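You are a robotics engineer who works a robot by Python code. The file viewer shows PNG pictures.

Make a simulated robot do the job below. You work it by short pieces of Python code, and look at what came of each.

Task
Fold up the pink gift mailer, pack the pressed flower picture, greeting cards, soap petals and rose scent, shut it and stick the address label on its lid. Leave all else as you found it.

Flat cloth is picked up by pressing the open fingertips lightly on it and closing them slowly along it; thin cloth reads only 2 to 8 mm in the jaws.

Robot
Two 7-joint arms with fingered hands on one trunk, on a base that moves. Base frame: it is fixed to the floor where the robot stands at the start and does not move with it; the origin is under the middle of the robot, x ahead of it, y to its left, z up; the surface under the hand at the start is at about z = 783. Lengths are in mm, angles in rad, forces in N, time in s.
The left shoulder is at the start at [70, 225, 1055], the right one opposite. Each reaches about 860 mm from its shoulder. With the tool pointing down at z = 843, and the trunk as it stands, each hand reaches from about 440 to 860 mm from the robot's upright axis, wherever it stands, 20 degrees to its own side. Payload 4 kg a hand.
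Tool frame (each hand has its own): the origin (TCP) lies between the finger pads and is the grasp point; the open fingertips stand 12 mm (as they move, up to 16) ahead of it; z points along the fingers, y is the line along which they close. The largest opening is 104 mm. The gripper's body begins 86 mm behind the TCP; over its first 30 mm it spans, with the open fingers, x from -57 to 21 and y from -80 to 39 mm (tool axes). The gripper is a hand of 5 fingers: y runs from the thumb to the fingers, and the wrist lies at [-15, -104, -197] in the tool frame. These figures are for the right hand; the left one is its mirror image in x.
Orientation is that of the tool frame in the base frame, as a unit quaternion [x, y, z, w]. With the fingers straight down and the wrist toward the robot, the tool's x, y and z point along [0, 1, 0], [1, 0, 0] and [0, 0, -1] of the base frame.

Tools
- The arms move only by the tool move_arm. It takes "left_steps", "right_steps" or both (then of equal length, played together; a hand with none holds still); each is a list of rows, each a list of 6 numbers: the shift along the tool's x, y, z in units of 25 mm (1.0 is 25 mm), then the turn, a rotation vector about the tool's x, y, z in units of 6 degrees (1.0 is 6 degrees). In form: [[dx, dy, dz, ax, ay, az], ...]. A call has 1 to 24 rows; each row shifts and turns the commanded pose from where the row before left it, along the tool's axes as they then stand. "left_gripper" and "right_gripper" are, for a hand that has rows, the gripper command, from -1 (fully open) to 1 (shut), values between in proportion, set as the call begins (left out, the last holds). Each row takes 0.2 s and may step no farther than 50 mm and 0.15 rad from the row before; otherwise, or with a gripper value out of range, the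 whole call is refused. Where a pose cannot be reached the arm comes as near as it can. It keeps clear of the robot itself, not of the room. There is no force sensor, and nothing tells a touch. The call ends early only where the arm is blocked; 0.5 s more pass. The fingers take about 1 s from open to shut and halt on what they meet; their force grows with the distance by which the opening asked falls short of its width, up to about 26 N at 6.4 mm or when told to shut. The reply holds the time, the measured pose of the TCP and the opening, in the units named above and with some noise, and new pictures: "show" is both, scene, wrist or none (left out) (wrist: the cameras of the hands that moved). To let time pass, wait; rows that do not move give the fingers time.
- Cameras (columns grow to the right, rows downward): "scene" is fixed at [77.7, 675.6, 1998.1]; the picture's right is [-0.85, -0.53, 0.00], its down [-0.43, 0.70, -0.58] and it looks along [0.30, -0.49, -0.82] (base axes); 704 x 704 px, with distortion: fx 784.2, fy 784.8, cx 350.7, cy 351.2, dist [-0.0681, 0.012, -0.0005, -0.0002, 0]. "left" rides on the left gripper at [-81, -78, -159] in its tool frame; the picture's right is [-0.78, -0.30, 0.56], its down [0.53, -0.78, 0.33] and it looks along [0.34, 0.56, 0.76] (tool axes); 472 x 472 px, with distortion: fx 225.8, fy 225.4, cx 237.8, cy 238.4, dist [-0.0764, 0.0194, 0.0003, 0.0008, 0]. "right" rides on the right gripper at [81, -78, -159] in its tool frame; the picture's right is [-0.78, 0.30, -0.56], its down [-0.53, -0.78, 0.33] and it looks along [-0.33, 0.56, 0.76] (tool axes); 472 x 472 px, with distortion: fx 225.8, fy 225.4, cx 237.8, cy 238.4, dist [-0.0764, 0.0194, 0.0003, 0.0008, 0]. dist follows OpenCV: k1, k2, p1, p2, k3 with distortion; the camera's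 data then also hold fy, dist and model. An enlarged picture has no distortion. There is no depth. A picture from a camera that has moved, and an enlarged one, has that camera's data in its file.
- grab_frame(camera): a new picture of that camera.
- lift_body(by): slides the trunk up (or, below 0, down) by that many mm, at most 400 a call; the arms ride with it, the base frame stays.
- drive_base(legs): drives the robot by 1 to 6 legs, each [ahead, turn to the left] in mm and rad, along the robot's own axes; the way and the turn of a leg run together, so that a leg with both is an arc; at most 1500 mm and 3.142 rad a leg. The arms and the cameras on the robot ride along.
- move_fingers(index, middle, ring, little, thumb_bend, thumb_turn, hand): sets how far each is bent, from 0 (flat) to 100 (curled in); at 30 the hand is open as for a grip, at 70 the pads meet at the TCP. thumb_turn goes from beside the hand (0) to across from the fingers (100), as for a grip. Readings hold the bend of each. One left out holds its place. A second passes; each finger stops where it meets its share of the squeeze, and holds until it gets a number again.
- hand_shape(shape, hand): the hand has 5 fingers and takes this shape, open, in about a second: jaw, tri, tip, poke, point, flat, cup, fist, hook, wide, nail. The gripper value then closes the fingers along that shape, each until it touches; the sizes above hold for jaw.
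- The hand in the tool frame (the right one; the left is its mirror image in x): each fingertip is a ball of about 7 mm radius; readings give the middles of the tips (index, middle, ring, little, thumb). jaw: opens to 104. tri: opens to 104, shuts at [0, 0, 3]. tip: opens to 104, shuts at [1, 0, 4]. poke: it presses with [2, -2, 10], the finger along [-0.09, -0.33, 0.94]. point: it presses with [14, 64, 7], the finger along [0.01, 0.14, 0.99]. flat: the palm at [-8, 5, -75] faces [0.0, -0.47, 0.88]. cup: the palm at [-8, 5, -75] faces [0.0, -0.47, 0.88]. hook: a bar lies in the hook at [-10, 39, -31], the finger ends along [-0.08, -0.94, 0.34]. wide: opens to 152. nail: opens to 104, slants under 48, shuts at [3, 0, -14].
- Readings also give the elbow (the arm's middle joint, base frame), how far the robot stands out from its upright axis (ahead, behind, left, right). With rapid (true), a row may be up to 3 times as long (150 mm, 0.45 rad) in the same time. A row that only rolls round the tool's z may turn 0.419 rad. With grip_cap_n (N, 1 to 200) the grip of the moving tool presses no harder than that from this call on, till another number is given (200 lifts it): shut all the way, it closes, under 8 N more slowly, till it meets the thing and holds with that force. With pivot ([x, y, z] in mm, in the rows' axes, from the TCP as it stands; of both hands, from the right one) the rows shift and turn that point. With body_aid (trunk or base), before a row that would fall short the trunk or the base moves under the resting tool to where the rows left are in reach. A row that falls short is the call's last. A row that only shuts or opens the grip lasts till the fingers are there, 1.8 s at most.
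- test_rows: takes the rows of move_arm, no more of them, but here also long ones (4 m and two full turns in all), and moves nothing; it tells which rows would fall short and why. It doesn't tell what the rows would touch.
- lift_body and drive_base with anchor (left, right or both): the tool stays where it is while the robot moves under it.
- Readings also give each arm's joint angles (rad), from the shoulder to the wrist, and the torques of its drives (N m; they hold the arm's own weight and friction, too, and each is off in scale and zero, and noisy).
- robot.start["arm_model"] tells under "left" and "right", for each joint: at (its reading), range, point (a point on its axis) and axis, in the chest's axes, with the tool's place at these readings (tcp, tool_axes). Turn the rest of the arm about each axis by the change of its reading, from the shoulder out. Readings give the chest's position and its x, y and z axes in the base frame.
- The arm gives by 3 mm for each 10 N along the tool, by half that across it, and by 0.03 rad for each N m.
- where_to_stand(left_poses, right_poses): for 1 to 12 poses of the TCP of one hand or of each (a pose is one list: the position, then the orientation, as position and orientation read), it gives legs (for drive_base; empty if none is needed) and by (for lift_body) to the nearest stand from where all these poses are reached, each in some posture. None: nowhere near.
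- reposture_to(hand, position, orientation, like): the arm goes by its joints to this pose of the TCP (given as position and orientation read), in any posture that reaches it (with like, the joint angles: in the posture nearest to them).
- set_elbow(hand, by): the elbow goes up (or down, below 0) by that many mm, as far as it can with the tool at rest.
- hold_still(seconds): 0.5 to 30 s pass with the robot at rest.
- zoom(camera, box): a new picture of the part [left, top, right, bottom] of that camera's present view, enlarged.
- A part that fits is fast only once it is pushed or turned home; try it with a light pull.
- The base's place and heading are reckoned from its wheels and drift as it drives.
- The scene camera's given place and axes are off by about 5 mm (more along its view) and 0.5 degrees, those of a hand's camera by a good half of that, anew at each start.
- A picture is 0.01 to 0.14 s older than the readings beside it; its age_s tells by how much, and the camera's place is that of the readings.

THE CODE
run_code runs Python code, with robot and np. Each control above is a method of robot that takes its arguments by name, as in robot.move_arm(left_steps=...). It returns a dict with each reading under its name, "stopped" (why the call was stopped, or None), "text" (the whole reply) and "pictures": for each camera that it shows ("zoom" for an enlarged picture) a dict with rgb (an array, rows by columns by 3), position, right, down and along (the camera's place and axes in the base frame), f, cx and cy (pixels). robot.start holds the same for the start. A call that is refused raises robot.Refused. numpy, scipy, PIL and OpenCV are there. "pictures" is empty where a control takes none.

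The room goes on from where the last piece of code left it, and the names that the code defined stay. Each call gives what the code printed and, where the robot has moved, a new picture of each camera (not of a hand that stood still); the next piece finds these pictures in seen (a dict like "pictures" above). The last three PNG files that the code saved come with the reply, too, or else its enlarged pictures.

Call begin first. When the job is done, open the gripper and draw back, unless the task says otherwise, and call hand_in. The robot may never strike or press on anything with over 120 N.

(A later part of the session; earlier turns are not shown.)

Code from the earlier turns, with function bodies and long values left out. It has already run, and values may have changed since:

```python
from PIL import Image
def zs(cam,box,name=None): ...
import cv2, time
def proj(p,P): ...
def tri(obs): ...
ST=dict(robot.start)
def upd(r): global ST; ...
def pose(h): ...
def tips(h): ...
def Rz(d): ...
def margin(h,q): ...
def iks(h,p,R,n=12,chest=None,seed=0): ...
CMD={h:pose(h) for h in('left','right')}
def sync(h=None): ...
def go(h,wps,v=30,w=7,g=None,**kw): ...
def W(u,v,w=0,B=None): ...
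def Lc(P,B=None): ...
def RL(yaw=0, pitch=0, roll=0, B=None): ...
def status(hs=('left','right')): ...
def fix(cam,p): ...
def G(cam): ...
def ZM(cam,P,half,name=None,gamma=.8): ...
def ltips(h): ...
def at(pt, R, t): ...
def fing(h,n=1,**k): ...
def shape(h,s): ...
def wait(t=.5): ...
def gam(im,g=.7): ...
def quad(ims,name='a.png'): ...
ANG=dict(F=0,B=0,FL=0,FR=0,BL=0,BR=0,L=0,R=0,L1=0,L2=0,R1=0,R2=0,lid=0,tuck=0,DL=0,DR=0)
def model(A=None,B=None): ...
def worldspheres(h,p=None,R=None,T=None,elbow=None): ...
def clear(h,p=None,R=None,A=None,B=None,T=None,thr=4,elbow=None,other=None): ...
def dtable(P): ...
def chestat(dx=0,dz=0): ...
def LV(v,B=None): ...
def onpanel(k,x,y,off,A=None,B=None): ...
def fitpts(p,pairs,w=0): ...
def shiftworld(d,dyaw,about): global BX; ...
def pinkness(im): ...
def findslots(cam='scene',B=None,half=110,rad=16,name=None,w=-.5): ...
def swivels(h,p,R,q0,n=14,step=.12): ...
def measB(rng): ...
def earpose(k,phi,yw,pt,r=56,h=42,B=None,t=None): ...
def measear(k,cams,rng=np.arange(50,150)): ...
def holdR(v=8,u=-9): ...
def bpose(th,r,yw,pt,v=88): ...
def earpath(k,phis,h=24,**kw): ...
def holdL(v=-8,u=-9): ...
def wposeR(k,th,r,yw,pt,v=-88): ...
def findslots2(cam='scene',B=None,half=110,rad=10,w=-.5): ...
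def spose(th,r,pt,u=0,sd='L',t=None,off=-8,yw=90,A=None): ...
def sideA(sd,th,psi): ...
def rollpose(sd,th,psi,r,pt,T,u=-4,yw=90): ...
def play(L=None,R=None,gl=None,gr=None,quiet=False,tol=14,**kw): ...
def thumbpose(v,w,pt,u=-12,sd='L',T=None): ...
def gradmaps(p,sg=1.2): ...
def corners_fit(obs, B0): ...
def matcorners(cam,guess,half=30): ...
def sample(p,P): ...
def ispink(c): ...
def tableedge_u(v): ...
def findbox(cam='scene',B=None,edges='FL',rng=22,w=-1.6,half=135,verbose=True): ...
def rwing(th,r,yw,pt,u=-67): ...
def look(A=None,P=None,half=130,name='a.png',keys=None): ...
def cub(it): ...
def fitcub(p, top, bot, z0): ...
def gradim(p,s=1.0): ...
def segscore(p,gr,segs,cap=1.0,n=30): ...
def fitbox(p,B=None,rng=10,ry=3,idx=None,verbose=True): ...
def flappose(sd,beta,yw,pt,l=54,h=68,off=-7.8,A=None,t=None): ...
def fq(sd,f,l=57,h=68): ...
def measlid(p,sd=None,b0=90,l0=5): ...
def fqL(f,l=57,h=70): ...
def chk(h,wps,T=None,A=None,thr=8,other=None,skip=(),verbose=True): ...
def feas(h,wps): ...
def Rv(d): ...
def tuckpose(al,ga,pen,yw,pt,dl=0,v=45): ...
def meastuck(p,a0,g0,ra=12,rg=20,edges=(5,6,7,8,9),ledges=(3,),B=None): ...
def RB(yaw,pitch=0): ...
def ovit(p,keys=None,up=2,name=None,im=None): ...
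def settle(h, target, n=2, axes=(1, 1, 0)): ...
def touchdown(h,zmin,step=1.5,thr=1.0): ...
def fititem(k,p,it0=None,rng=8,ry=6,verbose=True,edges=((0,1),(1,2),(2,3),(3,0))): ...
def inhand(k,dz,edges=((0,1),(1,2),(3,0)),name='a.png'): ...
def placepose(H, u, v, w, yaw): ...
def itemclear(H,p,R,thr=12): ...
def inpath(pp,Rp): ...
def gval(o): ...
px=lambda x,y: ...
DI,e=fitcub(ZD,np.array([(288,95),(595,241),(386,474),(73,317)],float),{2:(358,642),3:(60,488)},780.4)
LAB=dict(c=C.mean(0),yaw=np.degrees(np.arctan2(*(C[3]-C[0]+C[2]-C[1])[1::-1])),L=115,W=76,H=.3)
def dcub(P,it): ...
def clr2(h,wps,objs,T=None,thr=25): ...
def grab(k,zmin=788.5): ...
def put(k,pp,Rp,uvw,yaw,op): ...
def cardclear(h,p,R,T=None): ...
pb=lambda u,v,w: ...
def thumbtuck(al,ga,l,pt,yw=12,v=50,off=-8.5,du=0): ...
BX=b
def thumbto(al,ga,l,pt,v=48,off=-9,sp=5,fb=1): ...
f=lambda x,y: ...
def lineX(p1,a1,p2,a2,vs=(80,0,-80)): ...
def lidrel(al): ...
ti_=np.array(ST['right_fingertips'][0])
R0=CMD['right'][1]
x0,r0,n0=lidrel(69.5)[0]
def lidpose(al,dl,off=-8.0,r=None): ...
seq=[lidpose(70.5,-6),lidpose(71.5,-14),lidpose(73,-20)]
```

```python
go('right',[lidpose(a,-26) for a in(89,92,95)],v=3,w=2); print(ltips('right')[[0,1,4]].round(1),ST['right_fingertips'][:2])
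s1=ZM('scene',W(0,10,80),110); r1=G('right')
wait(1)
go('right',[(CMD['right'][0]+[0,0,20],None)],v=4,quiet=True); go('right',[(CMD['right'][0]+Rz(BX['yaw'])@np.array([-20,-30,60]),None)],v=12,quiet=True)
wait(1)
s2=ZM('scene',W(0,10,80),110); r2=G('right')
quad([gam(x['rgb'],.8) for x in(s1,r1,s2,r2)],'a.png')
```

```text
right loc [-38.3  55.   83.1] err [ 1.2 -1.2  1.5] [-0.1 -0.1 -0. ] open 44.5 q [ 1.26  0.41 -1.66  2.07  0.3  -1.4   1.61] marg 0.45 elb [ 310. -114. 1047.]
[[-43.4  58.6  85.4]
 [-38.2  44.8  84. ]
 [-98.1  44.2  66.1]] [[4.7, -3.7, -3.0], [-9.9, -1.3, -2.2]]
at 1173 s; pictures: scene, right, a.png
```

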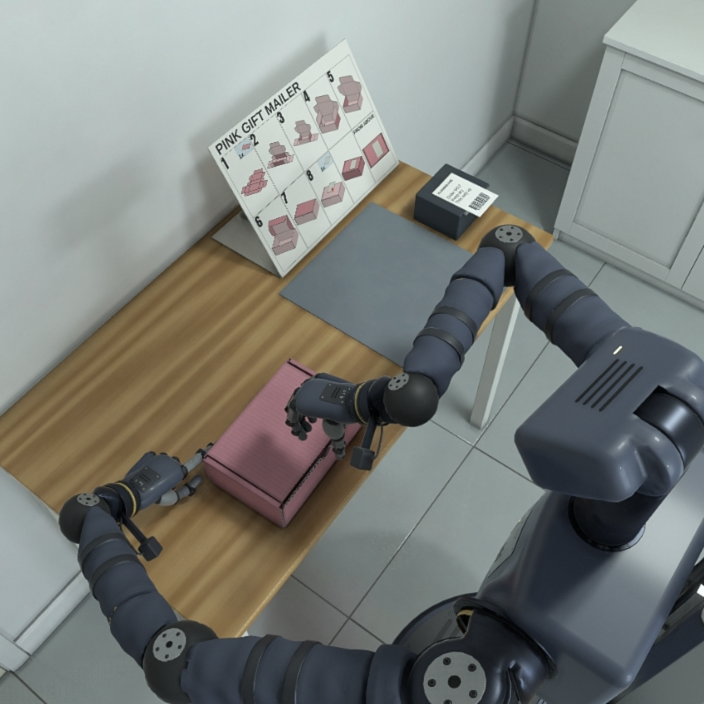

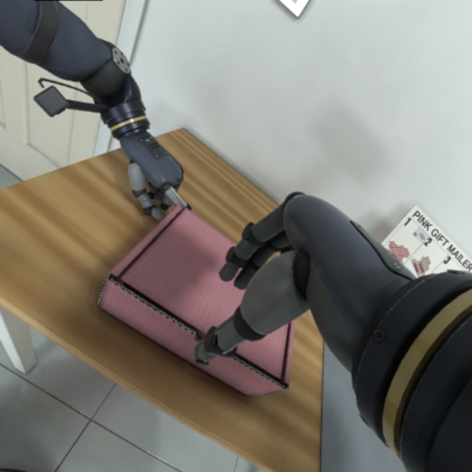

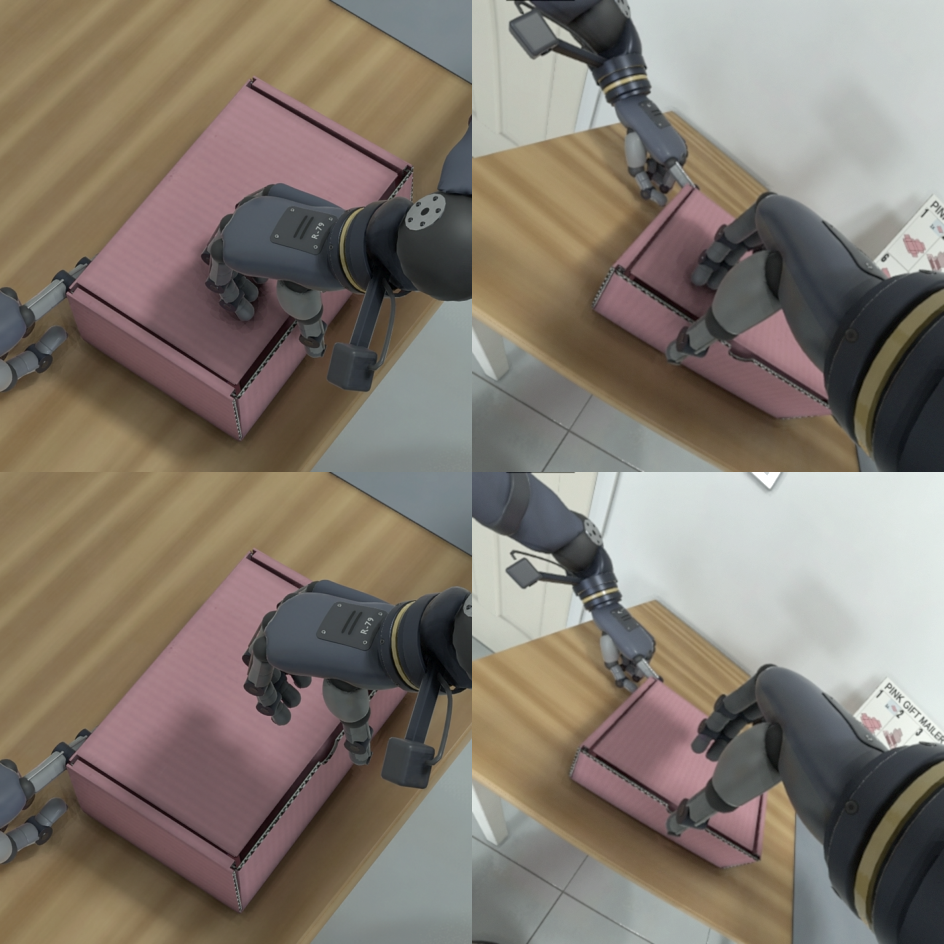

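```python
go('left',[(CMD['left'][0]+Rz(BX['yaw'])@np.array([10,0,0]),None),pb(100,170,55)],v=8,quiet=True)
go('left',[(W(10,290,70),RL(-82,24))],v=14,w=4,quiet=True)
go('right',[(W(-85,-120,150),RL(0,0))],v=16,w=4)
s=ZM('scene',W(0,0,50),110); BX=fitbox(s,rng=4,ry=1.5,idx=[0,1,3,4,5,6,7,10,11,12])
Image.fromarray(gam(s['rgb'],.8)).save('a.png')
zl1=ZM('left',W(-60,112,78),45); zs1=ZM('scene',W(-65,105,78),25); zr1=ZM('right',W(-70,-100,78),45)
quad([gam(z['rgb'],.7) for z in(zl1,zs1,zr1,G('left'))],'b.png'); print(ST['time'])
```

```text
right loc [ -85.3 -121.2  151. ] err [-0.3 -1.1  1. ] [-0.1 -0.4 -0.1] open 47.0 q [ 1.42  0.88 -1.48  2.34  0.84 -1.52  1.42] marg 0.17 elb [ 224. -238. 1114.]
fit [3.9 0.6 1.3] [509.6 185.3 782. ] -1.79 [0.6 0.8 0.7 0.8 0.7 0.8 0.7 0.6 0.7 0.6]
1181.6
at 1182 s; pictures: scene, right, left, a.png, b.png
```

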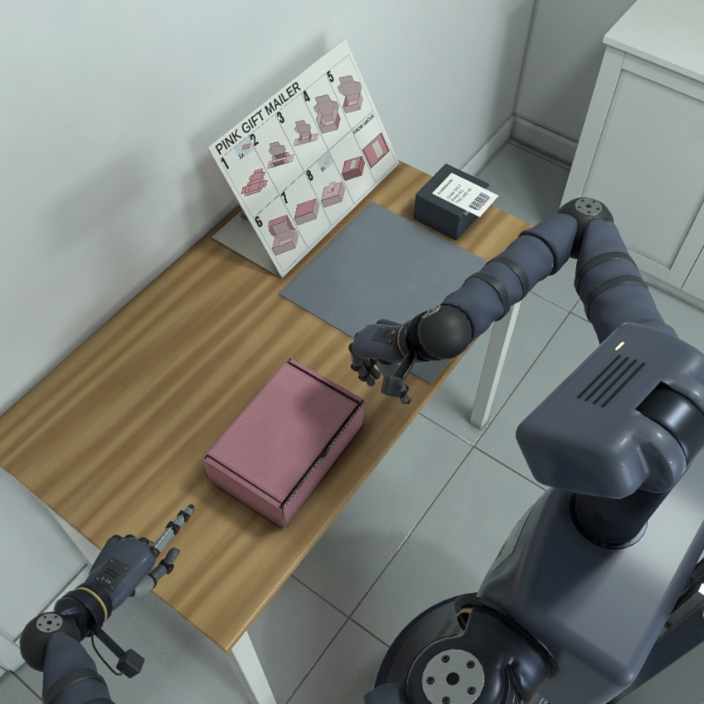

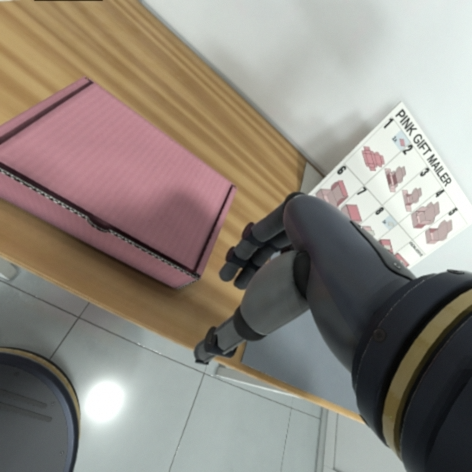

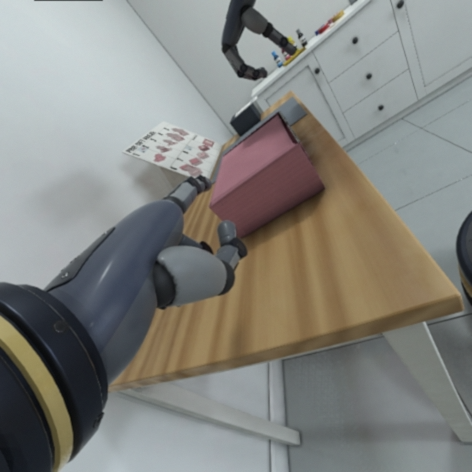

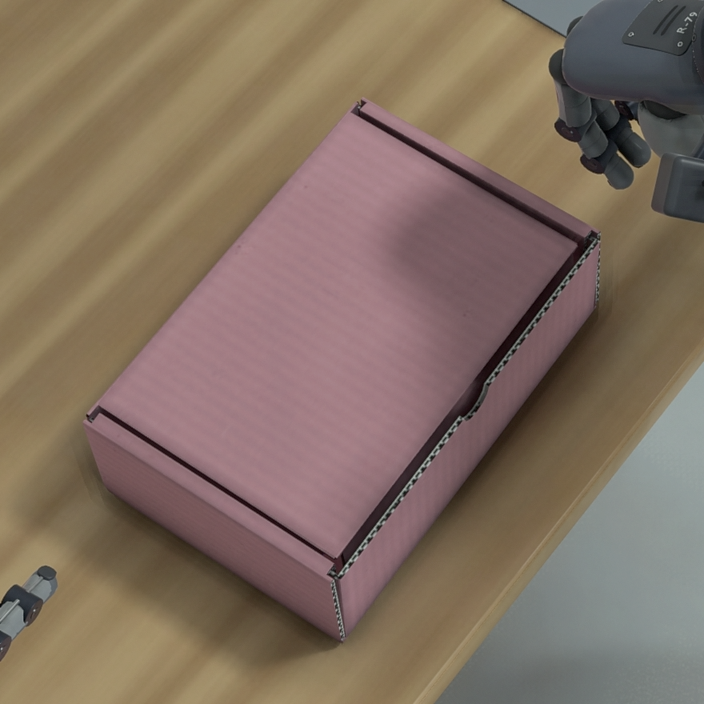

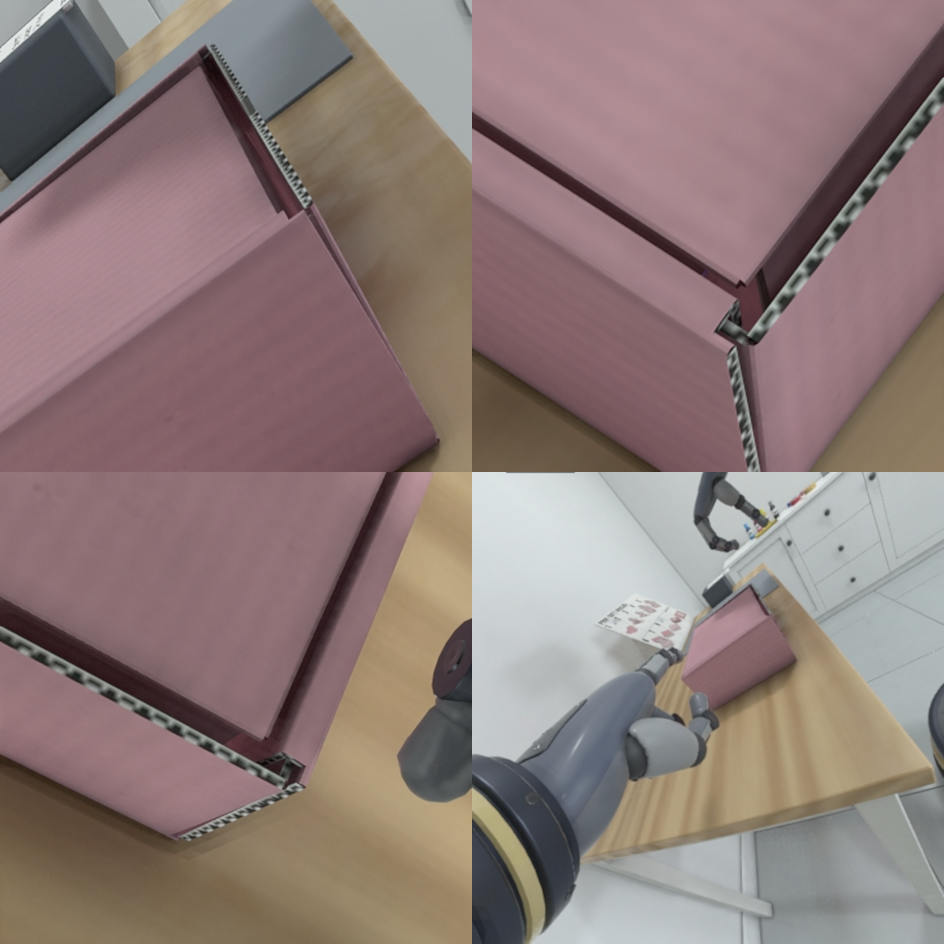

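```python
X,e=tri([(s,(578,243)),(zr1,(266,268))]); print('lid FR',Lc(X).round(1),e)
X,e=tri([(s,(339,561)),(zs1,((742-472)*704/472,284*704/472))]); 
X,e=tri([(s,(578,243)),(zl1,(199,68))]); print('lid FR2',Lc(X).round(1),e)
zc=fix('scene',zs('scene',[355,125,400,170])); Image.fromarray(zc['rgb']).save('a.png')
zc2=fix('scene',zs('scene',[320,145,375,200])); Image.fromarray(zc2['rgb']).save('b.png')
```

```text
lid FR [ -72.6 -108.1   75.3] [0.2864668470697507, 0.2864668470698283]
lid FR2 [ -71.7 -109.5   72.2] [0.1681500402272555, 0.1681500402274169]
at 1182 s; pictures: a.png, b.png
```

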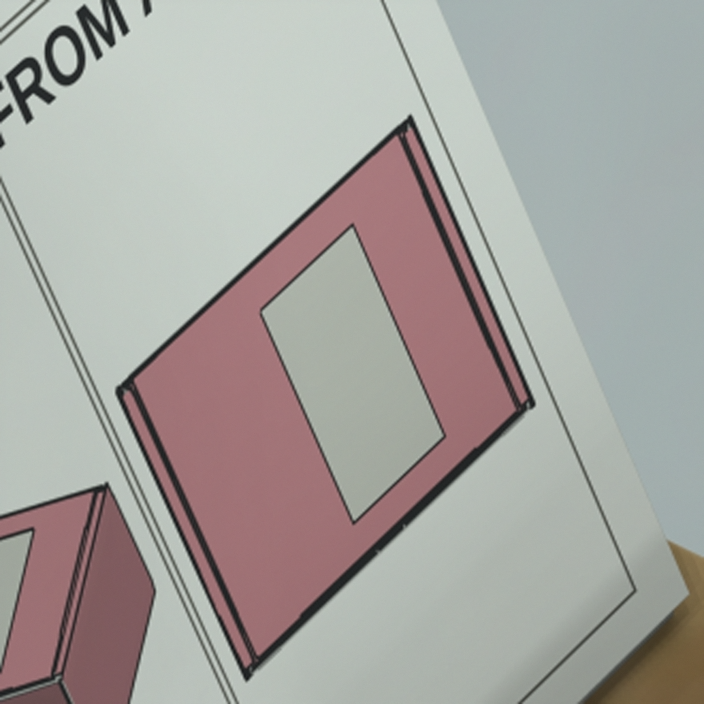

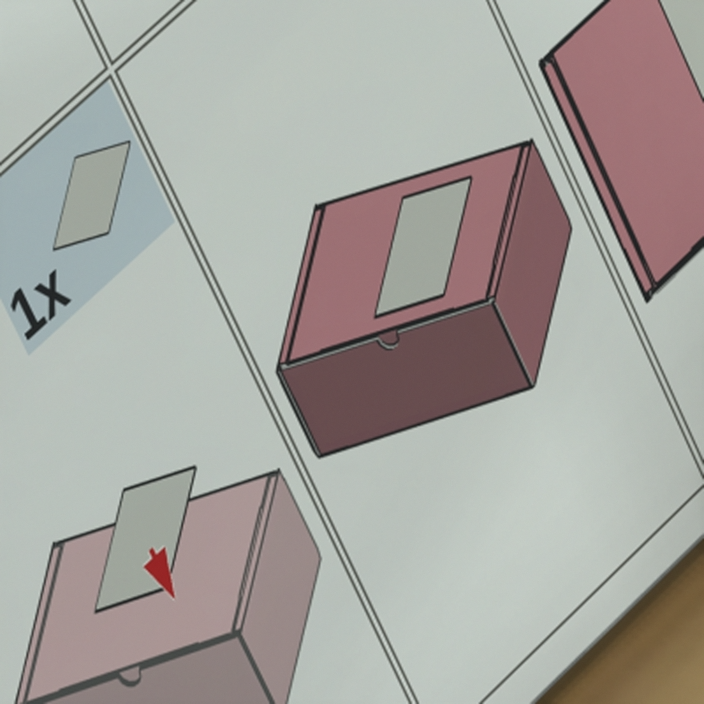

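```python
src=np.float32([(117,391),(410,117),(534,405),(247,679)]); dst=np.float32([(78,119.6),(78,-119.6),(-78,-119.6),(-78,119.6)])
Hm=cv2.getPerspectiveTransform(src,dst)
L4=cv2.perspectiveTransform(np.float32([[(260.5,312),(353,225),(445,436),(354,523)]]),Hm)[0]; print(L4.round(1),L4.mean(0).round(1))
print(cv2.perspectiveTransform(np.float32([[(391,539)]]),Hm))
```

```text
[[ 57.1  17.4]
 [ 57.2 -58.6]
 [-57.1 -58.6]
 [-57.2  17.3]] [  0.  -20.7]
[[[-77.024  -0.244]]]
at 1182 s; pictures: none, as the robot has not moved
```

```python
ANG.update(lid=92.5,tuck=86,B=88.7,F=86.7,DL=89,DR=96)
TSH=np.array([[6,7,4],[-11,7,4],[-27,8,0],[-42,10,-12],[0,-8,3.]]); TOP=np.array([[6,22,4],[-11,22,4],[-27,23,0],[-42,25,-12],[0,-23,3.]])
ex=Rz(LAB['yaw'])[:,0]; ey=Rz(LAB['yaw'])[:,1]; LE=LAB['c']-ex*57.5
print(LE.round(1),ST['chest position'],ST['trunk travel left (down, up)'])
for pt in (60,70,76,82):
    R=RB(LAB['yaw'],pt); p=at(LE+ex*10,R,[-2.5,0,3.5])
    P,r,nm=worldspheres('right',p,R,TOP); dt=dtable(P)-r; dd=dcub(P,DI)-r
    print('pitch',pt,'table',dt.min().round(1),nm[dt.argmin()],'disp',dd.min().round(1),nm[dd.argmin()])
    for dz in (0,-100,-200):
        sol=iks('right',p,R,n=10,chest=chestat(0,dz)); sol.sort(key=lambda q:-margin('right',q).min())
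        print('   pick dz',dz,[(q.round(2).tolist(),margin('right',q).min().round(2)) for q in sol[:2]])
for pt in (70,80):
    R=RL(0,pt); p=W(-46,-21,98)
    print('place',pt,clear('right',p,R,T=TSH,thr=15))
    for dz in (0,-100,-200):
        sol=iks('right',p,R,n=10,chest=chestat(0,dz)); sol.sort(key=lambda q:-margin('right',q).min())
        print('   dz',dz,[(q.round(2).tolist(),margin('right',q).min().round(2)) for q in sol[:2]])
```

```text
[ 452.3 -466.8  852.4] [-24.6, 252.7, 1147.4] [-637.0, 303.0]
pitch 60 table 42.1 thumb2 disp 15.5 indexT
   pick dz 0 [([0.06, 0.99, 0.03, 0.84, 0.03, 0.78, 0.97], np.float64(0.81)), ([0.65, 1.29, -1.44, 0.84, 1.21, 1.01, 0.55], np.float64(0.81))]
   pick dz -100 [([0.07, 0.82, 0.61, 1.14, -0.96, 0.74, 1.66], np.float64(1.11)), ([-0.21, 1.18, 0.2, 1.14, 0.2, 0.58, 1.02], np.float64(0.94))]
   pick dz -200 [([0.47, 0.66, 0.92, 1.29, 1.41, -1.1, -1.06], np.float64(0.9)), ([1.44, 1.67, -1.74, 1.29, 0.85, 0.57, 0.78], np.float64(0.83))]
pitch 70 table 25.8 flange disp 18.8 indexT
   pick dz 0 [([0.21, 0.85, 0.16, 0.63, -0.12, 1.01, 0.92], np.float64(0.59)), ([0.53, 0.56, 1.26, 0.63, 1.6, -1.31, -1.93], np.float64(0.59))]
   pick dz -100 [([-0.07, 1.04, 0.21, 1.04, 0.16, 0.73, 0.93], np.float64(1.01)), ([0.2, 0.68, 0.74, 1.04, -0.95, 0.9, 1.47], np.float64(1.01))]
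   pick dz -200 [([0.12, 0.85, 0.67, 1.24, -0.92, 0.71, 1.72], np.float64(1.21)), ([-0.26, 1.18, 0.43, 1.24, 0.16, 0.55, 1.07], np.float64(0.89))]
pitch 76 table 10.9 flange disp 20.6 indexT
   pick dz 0 [([0.81, 0.67, 2.2, 0.4, 0.64, -1.58, -2.18], np.float64(0.36)), ([0.72, 1.01, -1.83, 0.4, -1.52, -1.42, -2.51], np.float64(0.36))]
   pick dz -100 [([0.02, 0.96, 0.23, 0.96, 0.11, 0.84, 0.91], np.float64(0.92)), ([0.93, 1.37, -1.74, 0.96, 1.44, 1.23, 0.45], np.float64(0.78))]
   pick dz -200 [([0.2, 0.76, 0.72, 1.2, -0.89, 0.78, 1.6], np.float64(1.16)), ([-0.15, 1.1, 0.38, 1.2, 0.19, 0.63, 0.99], np.float64(1.0))]
pitch 82 table -3.2 flange disp 19.0 thumbT
   pick dz 0 []
   pick dz -100 [([0.12, 0.89, 0.25, 0.85, 0.06, 0.97, 0.89], np.float64(0.82)), ([0.61, 0.49, 1.3, 0.85, 1.64, -1.36, -1.79], np.float64(0.65))]
   pick dz -200 [([-0.04, 1.03, 0.36, 1.13, 0.18, 0.73, 0.93], np.float64(1.1)), ([1.06, 1.52, -1.63, 1.13, 1.36, 1.12, 0.44], np.float64(0.89))]
place 70 {'thumb2-F': -2.1, 'thumb2-lid': -0.8, 'thumbT-lid': -0.3, 'thumb2-tuck': -0.1, 'thumbT-tuck': 2.0, 'thumb1-F': 7.5, 'thumbT-F': 8.4}
   dz 0 [([0.29, 0.48, -1.21, 1.95, -1.45, -1.18, 1.67], np.float64(0.56)), ([0.11, 0.4, -1.01, 1.95, -1.56, -1.0, 1.66], np.float64(0.56))]
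   dz -100 [([0.41, 0.48, -1.17, 2.21, -1.2, -1.22, 1.35], np.float64(0.3)), ([0.14, 0.34, -0.9, 2.21, -1.28, -0.93, 1.24], np.float64(0.3))]
   dz -200 [([-0.05, -0.21, -0.57, 2.39, -0.77, -0.6, 0.3], np.float64(0.13)), ([-0.07, -0.24, -0.55, 2.39, -0.74, -0.57, 0.25], np.float64(0.13))]
place 80 {'thumb2-F': -7.5, 'thumb2-lid': -4.4, 'thumb2-tuck': -3.8, 'thumbT-lid': -3.4, 'thumbT-tuck': 2.0, 'thumb1-F': 2.8, 'thumbT-F': 10.5, 'thumb1-lid': 12.7, 'thumb1-tuck': 12.7}
   dz 0 [([0.04, 0.33, -0.91, 1.81, -1.92, -0.96, 1.93], np.float64(0.7)), ([0.32, 0.46, -1.27, 1.81, -1.67, -1.26, 1.86], np.float64(0.7))]
   dz -100 [([0.4, 0.5, -1.22, 2.1, -1.46, -1.21, 1.56], np.float64(0.41)), ([0.17, 0.39, -0.97, 2.1, -1.58, -0.97, 1.54], np.float64(0.41))]
   dz -200 [([0.56, 0.46, -1.15, 2.31, -1.17, -1.24, 1.24], np.float64(0.2)), ([0.2, 0.23, -0.81, 2.31, -1.24, -0.83, 1.06], np.float64(0.2))]
at 1182 s; pictures: none, as the robot has not moved
```

```python
go('left',[(W(0,300,130),RL(-72,30))],v=14,w=4,quiet=True)
go('right',[(np.array([470,-120,960.]),RB(-5,15))],v=18,w=4,quiet=True)
r=upd(robot.lift_body(by=-90,anchor='both')); print(r['stopped'],ST['chest position']); sync('left'); sync('right')
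shape('right','jaw'); play(R=[CMD['right']]*6,gr=gval(34),grip_cap_n=10,quiet=True); status(); print(ST['right_fingertips'])
PT=74; Rk=RB(LAB['yaw'],PT); tp_=np.array([-2.5,-.5,3.5]); pk=at(LE+ex*11+[0,0,.8],Rk,tp_)
for a,b in [(35,55),(45,65),(55,70),(30,45)]:
    wp=[(np.array([480,-230,960.]),RB(-5,a)),(np.array([440,-370,930.]),RB(-5,b)),(pk-ex*55+[0,0,35],RB(LAB['yaw'],72)),(pk-ex*40,Rk)]
    print(a,b,feas('right',wp)); chk('right',wp,thr=12); print(clr2('right',wp,dict(label=LAB,disp=DI),thr=30))
```

```text
None [-24.0, 251.1, 1058.1]
left loc [  1.9 301.8 131.8] err [ 0.2 -0.1 -0.4] [0. 0. 0.] open 51.1 q [ 1.38  1.33 -1.42  1.65 -0.53  0.94  1.84] marg 0.87 elb [ 190.  776. 1041.]
right loc [ -30.3 -306.6  180.7] err [ 0.1  0.  -0.4] [0. 0. 0.] open 34.2 q [ 1.58  1.39 -1.34  2.18  1.04 -1.14  0.88] marg 0.34 elb [  74. -304. 1062.]
[[6.0, 24.0, 3.8], [-11.5, 24.1, 3.8], [-26.9, 25.1, -0.1], [-42.2, 27.3, -12.7], [0.5, -25.0, 3.0]]
35 55 (True, 'every row is in reach')
right n 36 margin 0.03 ikerr 16.4 q_end [ 2.94  2.33 -2.54  1.21 -0.27  0.73  1.15] {}
{'label': (25.5, 'indexT')}
45 65 (True, 'every row is in reach')
right n 36 margin 0.03 ikerr 16.4 q_end [ 2.94  2.33 -2.54  1.21 -0.27  0.73  1.15] {}
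{'label': (25.5, 'indexT')}
55 70 (True, 'every row is in reach')
right n 36 margin 0.03 ikerr 63.8 q_end [ 1.79  1.63 -2.54  1.5  -1.44 -1.05  2.97] {}
{'label': (25.5, 'indexT')}
30 45 (True, 'every row is in reach')
right n 36 margin 0.18 ikerr 0.0 q_end [ 1.39  1.44 -2.38  1.08  1.56  1.34  0.41] {}
{'label': (25.5, 'indexT')}
at 1191 s; pictures: scene, right, left
```

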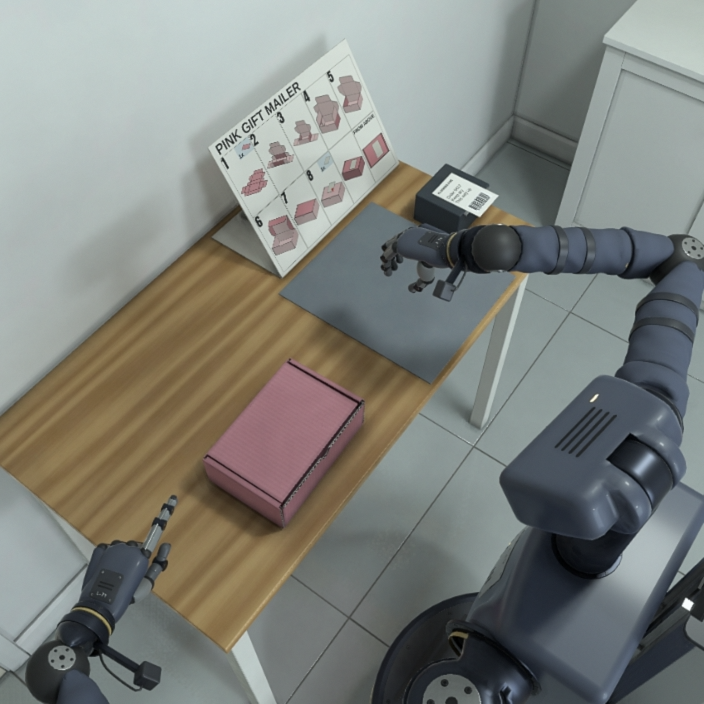

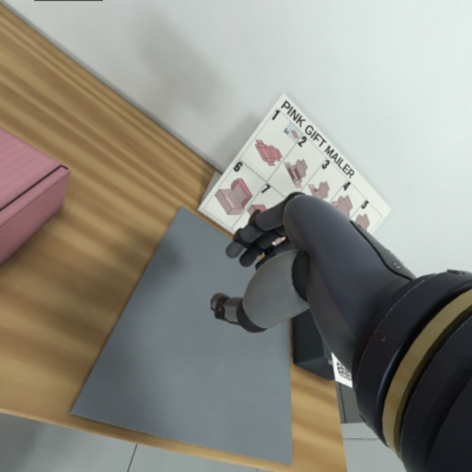

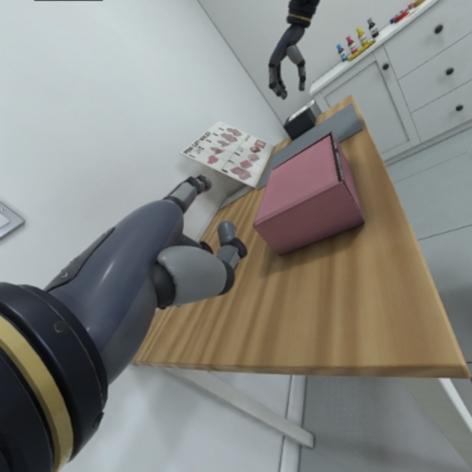

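```python
import inspect
print(status() if callable(status) else status)
print(LAB, DI, LE, ex, ey, pk, PT, tp_)
p=G('scene')
from PIL import Image
Image.fromarray(p['rgb']).save('s.png')
```

```text
left loc [  1.9 301.8 131.8] err [ 0.2 -0.1 -0.4] [0. 0. 0.] open 51.1 q [ 1.38  1.33 -1.42  1.65 -0.53  0.94  1.84] marg 0.87 elb [ 190.  776. 1041.]
right loc [ -30.3 -306.6  180.7] err [ 0.1  0.  -0.4] [0. 0. 0.] open 34.2 q [ 1.58  1.39 -1.34  2.18  1.04 -1.14  0.88] marg 0.34 elb [  74. -304. 1062.]
None
{'c': array([ 509.614, -471.305,  852.353]), 'yaw': np.float64(-4.494505189613629), 'L': 115, 'W': 76, 'H': 0.3} {'c': array([ 538.739, -471.508,  780.4  ]), 'yaw': np.float64(85.67215908689704), 'L': np.float64(119.78353876067929), 'W': np.float64(108.43071617644759), 'H': np.float64(71.00931545500234)} [ 452.291 -466.799  852.353] [ 0.997 -0.078 -0.   ] [0.078 0.997 0.   ] [ 460.236 -464.916  854.598] 74 [-2.5 -0.5  3.5]
at 1191 s; pictures: s.png
```

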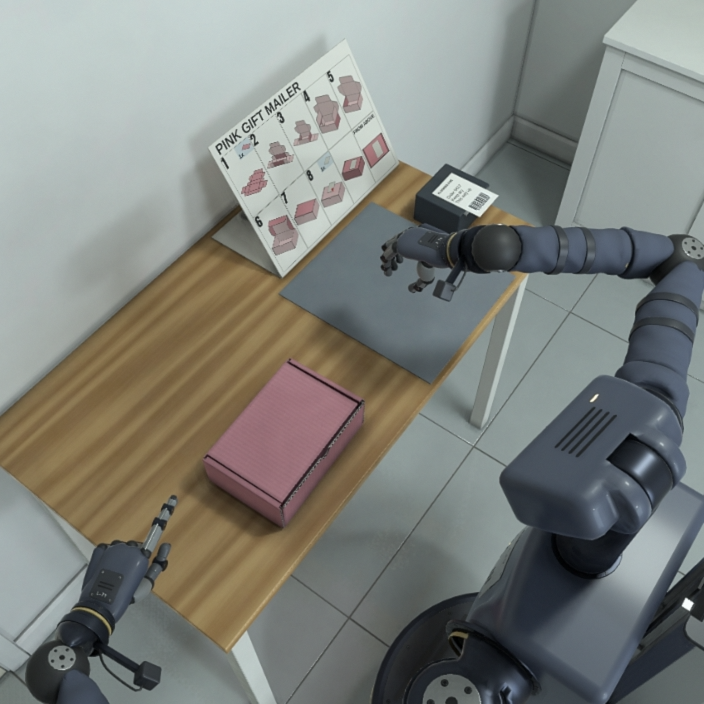

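```python
z=robot.zoom(camera='scene',box=[300,110,420,230]); Image.fromarray(z['pictures']['zoom']['rgb']).save('z1.png')
z=robot.zoom(camera='scene',box=[400,140,520,260]); Image.fromarray(z['pictures']['zoom']['rgb']).save('z2.png')
print(wp)
print(feas('right',wp))
print(tips('right'))
```

```text
[(array([ 480., -230.,  960.]), array([[ 0.087,  0.863,  0.498],
       [ 0.996, -0.075, -0.044],
       [ 0.   ,  0.5  , -0.866]])), (array([ 440., -370.,  930.]), array([[ 0.087,  0.704,  0.704],
       [ 0.996, -0.062, -0.062],
       [ 0.   ,  0.707, -0.707]])), (array([ 405.406, -460.606,  889.598]), array([[ 0.078,  0.308,  0.948],
       [ 0.997, -0.024, -0.075],
       [ 0.   ,  0.951, -0.309]])), (array([ 420.359, -461.782,  854.598]), array([[ 0.078,  0.275,  0.958],
       [ 0.997, -0.022, -0.075],
       [ 0.   ,  0.961, -0.276]]))]
(True, 'every row is in reach')
[[ 494.303 -116.327  965.171]
 [ 492.869 -133.768  965.271]
 [ 491.488 -149.088  969.363]
 [ 489.046 -164.178  982.17 ]
 [ 446.441 -117.696  953.373]]
at 1191 s; pictures: scene, z1.png, z2.png
```

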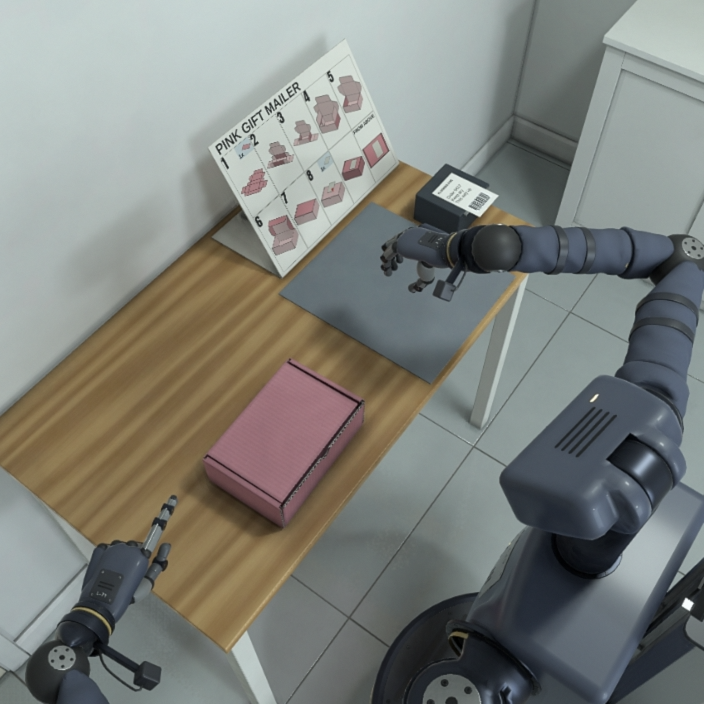

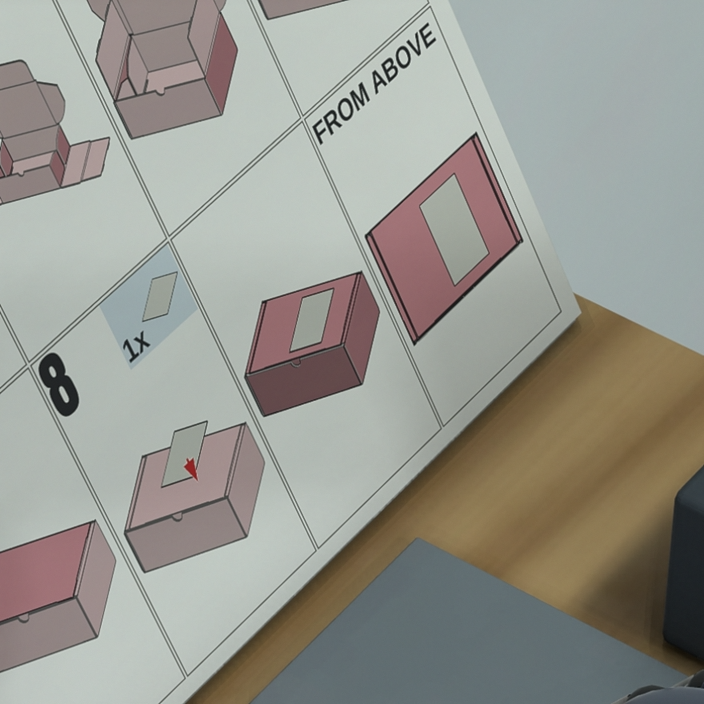

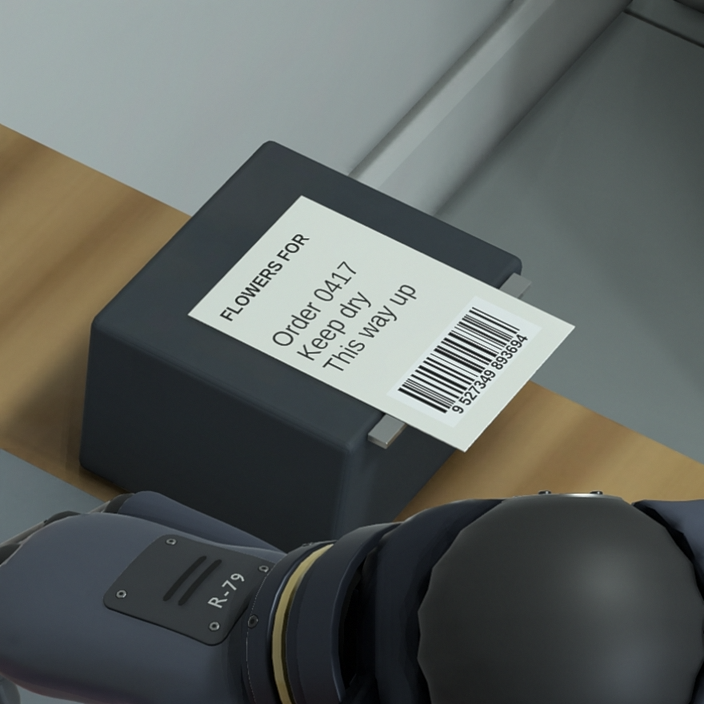

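```python
go('right',wp[:3],v=25,w=6)
print(tips('right'))
```

```text
right loc [ -86.2 -648.5  105.9] err [-2.2  0.4 -1.7] [ 0.  -0.3  0. ] open 34.2 q [ 1.75  1.62 -2.49  1.22  1.32  1.14  0.43] marg 0.07 elb [  -6. -306. 1040.]
[[ 414.54  -455.091  909.62 ]
 [ 413.205 -472.54   909.697]
 [ 408.601 -487.629  911.818]
 [ 396.104 -502.004  917.724]
 [ 398.524 -459.307  863.17 ]]
at 1195 s; pictures: scene, right
```

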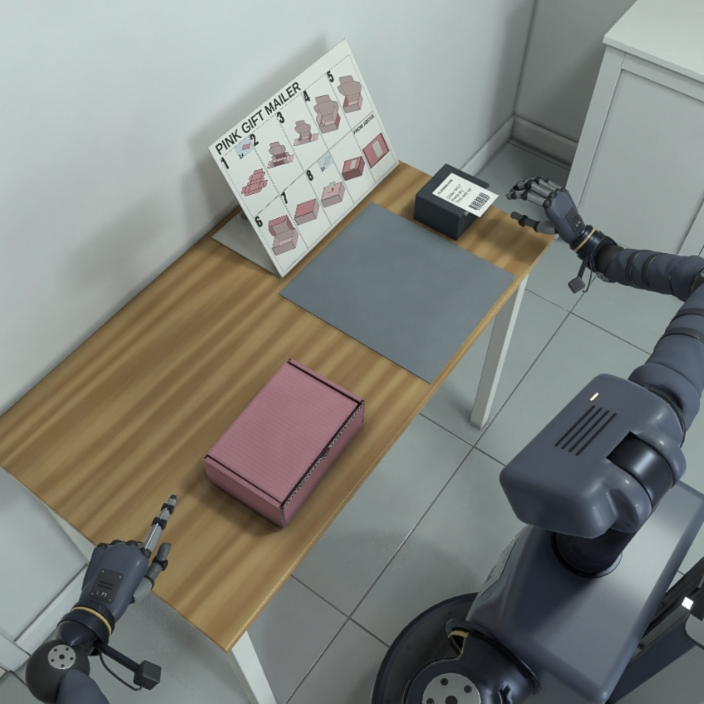

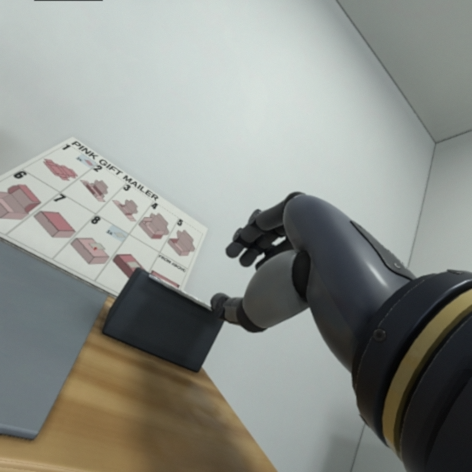

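```python
print(feas('right',[wp[3],(pk,Rk)]))
chk('right',[wp[3],(pk,Rk)])
go('right',wp[3:],v=15,w=6)
print(settle('right',wp[3][0],axes=(1,1,1)))
print(tips('right'))
def lab_corners(L): 
    R=Rz(L['yaw']); return np.array([L['c']+R@np.array([a*L['L']/2,b*L['W']/2,0]) for a,b in[(-1,-1),(-1,1),(1,1),(1,-1)]])
import cv2
def drawpts(z,P,name,closed=True,gamma=.7,col=(255,0,0),extra=None):
    im=(255*(z['rgb']/255.)**gamma).astype(np.uint8).copy()
    q=proj(z,P)
    for a in q: cv2.circle(im,(int(round(a[0])),int(round(a[1]))),3,col,1)
    if extra is not None:
        for a in proj(z,extra): cv2.circle(im,(int(round(a[0])),int(round(a[1]))),3,(0,255,0),1)
    Image.fromarray(im).save(name)
z=ZM('right',LE,70); drawpts(z,lab_corners(LAB),'z1.png',extra=tips('right'))
z=ZM('scene',LE,60); drawpts(z,lab_corners(LAB),'z2.png',extra=tips('right'))
```

```text
(True, 'every row is in reach')
right n 8 margin 0.03 ikerr 0.0 q_end [ 1.43  1.3  -2.51  0.96  1.7   1.35  0.45] {}
right loc [ -70.4 -649.1   70.7] err [-1.4  0.5 -1.9] [ 0.3 -0.3 -0.1] open 34.2 q [ 1.49  1.44 -2.48  1.1   1.58  1.34  0.41] marg 0.09 elb [  48. -307. 1029.]
[ 0.1  0.2 -0.1]
[[ 431.104 -456.479  876.585]
 [ 429.782 -473.929  876.621]
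 [ 425.122 -489.021  878.59 ]
 [ 412.447 -503.406  884.078]
 [ 416.652 -460.715  829.627]]
at 1197 s; pictures: scene, right, z1.png, z2.png
```

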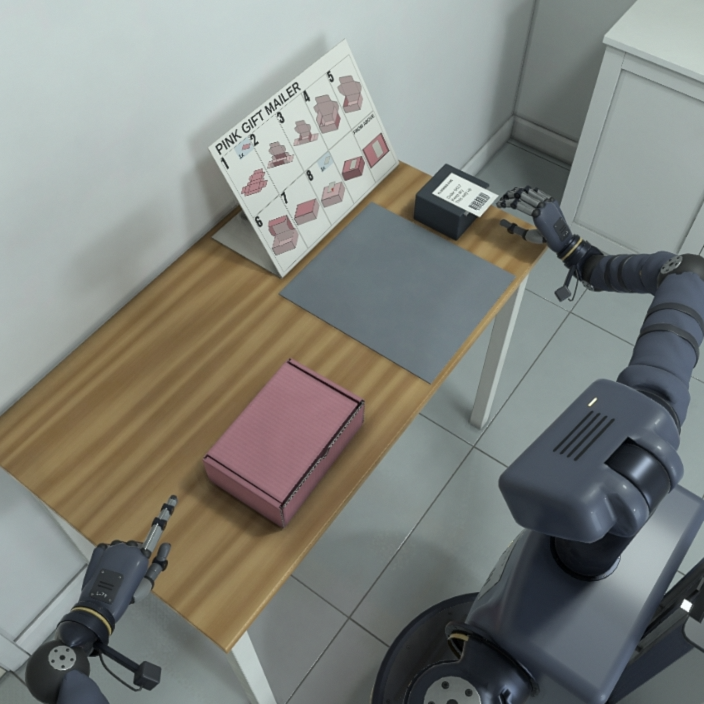

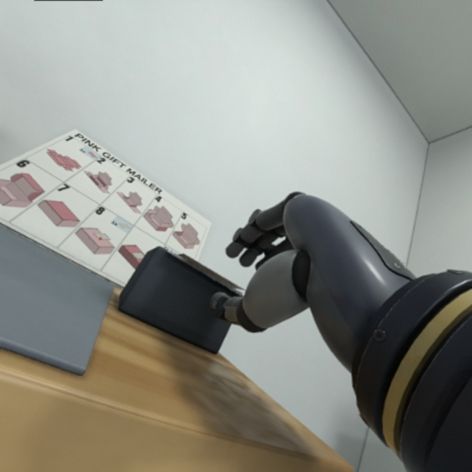

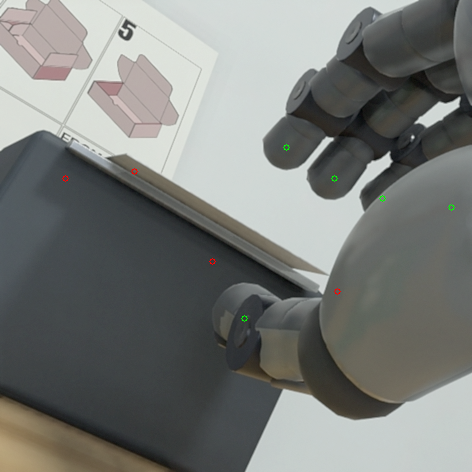

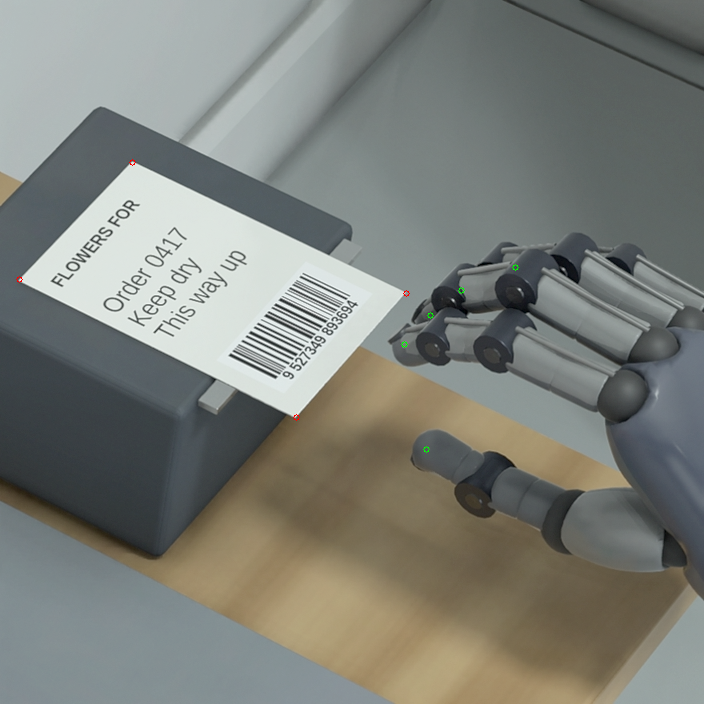

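```python
zs_=ZM('scene',LE,60)
C=lab_corners(LAB)
zr=ZM('right',C[1],25); drawpts(zr,C,'z1.png')
zr2=ZM('right',LE,45); drawpts(zr2,C,'z2.png',extra=tips('right'))
print(proj(zs_,C), proj(zr,C), proj(zr2,C))
```

```text
[[406.279 292.98 ]
 [296.168 416.525]
 [ 18.505 279.336]
 [131.917 161.639]] [[815.54  578.377]
 [240.291 240.438]
 [ 44.744 259.443]
 [461.757 494.241]] [[393.175 325.907]
 [ 73.473 138.093]
 [-35.204 148.656]
 [196.556 279.148]]
at 1197 s; pictures: z1.png, z2.png
```

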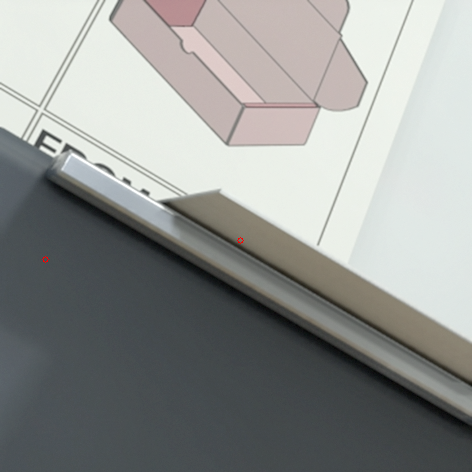

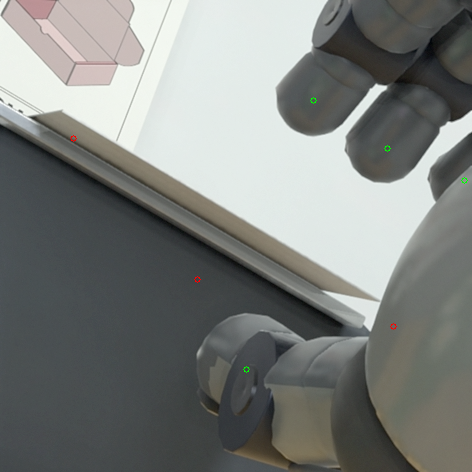

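```python
A1,e1=tri([(zr,(219.5,189.5)),(zs_,(296.2,416.5))]); print(A1,e1,C[1])
A0,e0=tri([(zr2,(383,302)),(zs_,(406.3,293))]); print(A0,e0,C[0])
print(np.linalg.norm(A1-A0), np.degrees(np.arctan2(*( (A1-A0)[[0,1]]))))
# check the hand itself in both views
T=tips('right')
print('index', tri([(zr2,(310,101)),(zs_,(410,348))]), T[0])
print('thumb', tri([(zr2,(242,358)),(zs_,(432,451))]), T[4])
print(zr2['position'])
```

```text
[ 454.167 -424.651  855.872] [0.6610250751882983, 0.6610250751884738] [ 455.269 -428.916  852.353]
[ 448.479 -500.27   855.724] [0.7604132744692146, 0.760413274469067] [ 449.313 -504.683  852.353]
75.83247606390182 4.301199157325942
index (array([ 429.015, -455.673,  875.907]), [0.6502016478470298, 0.6502016478470197]) [ 431.104 -456.479  876.585]
thumb (array([ 414.244, -458.581,  831.068]), [0.7876000978456222, 0.7876000978455036]) [ 416.652 -460.715  829.627]
[ 249.41  -368.864  821.171]
at 1197 s; pictures: none, as the robot has not moved
```

```python
LAB['yaw']=-4.4; ex=Rz(LAB['yaw'])@np.array([1,0,0.]); ey=Rz(LAB['yaw'])@np.array([0,1,0.])
LE=np.array([452.3,-463.3,855.5]); LAB['c']=LE+ex*57.5
DI['c']=DI['c']+np.array([0,3.5,0]); DI['H']=74.
Rk=RB(LAB['yaw'],74); pk=at(LE+ex*11,Rk,tp_); print(pk)
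off=CMD['right'][0]-pose('right')[0]; print('off',off)
print(feas('right',[(pk-ex*20+off,Rk),(pk+off,Rk)]))
print(clr2('right',[(pk-ex*20,Rk),(pk,Rk)],{'di':DI}))
go('right',[(pk-ex*20+off,Rk),(pk-ex*6+off,Rk)],v=8)
print(settle('right',pk-ex*6,axes=(1,1,1)))
print(tips('right'))
C=lab_corners(LAB)
z=ZM('right',LE,60); drawpts(z,C,'z1.png',extra=tips('right'))
z=ZM('scene',LE,60); drawpts(z,C,'z2.png',extra=tips('right'))
```

```text
[ 460.242 -461.404  856.945]
off [ 1.219 -0.663  1.996]
(True, 'every row is in reach')
{'di': (21.4, 'indexT')}
right loc [ -33.8 -649.1   74.5] err [ 0.  -0.9 -2.4] [ 0.3 -0.1 -0.3] open 34.2 q [ 1.3   1.36 -2.26  1.    1.58  1.29  0.44] marg 0.3 elb [  74. -303. 1024.]
[ 0.6 -0.5  2.4]
[[ 465.545 -456.326  881.377]
 [ 464.167 -473.772  881.403]
 [ 459.463 -488.851  883.368]
 [ 446.748 -503.199  888.861]
 [ 451.027 -460.487  834.432]]
at 1199 s; pictures: scene, right, z1.png, z2.png
```

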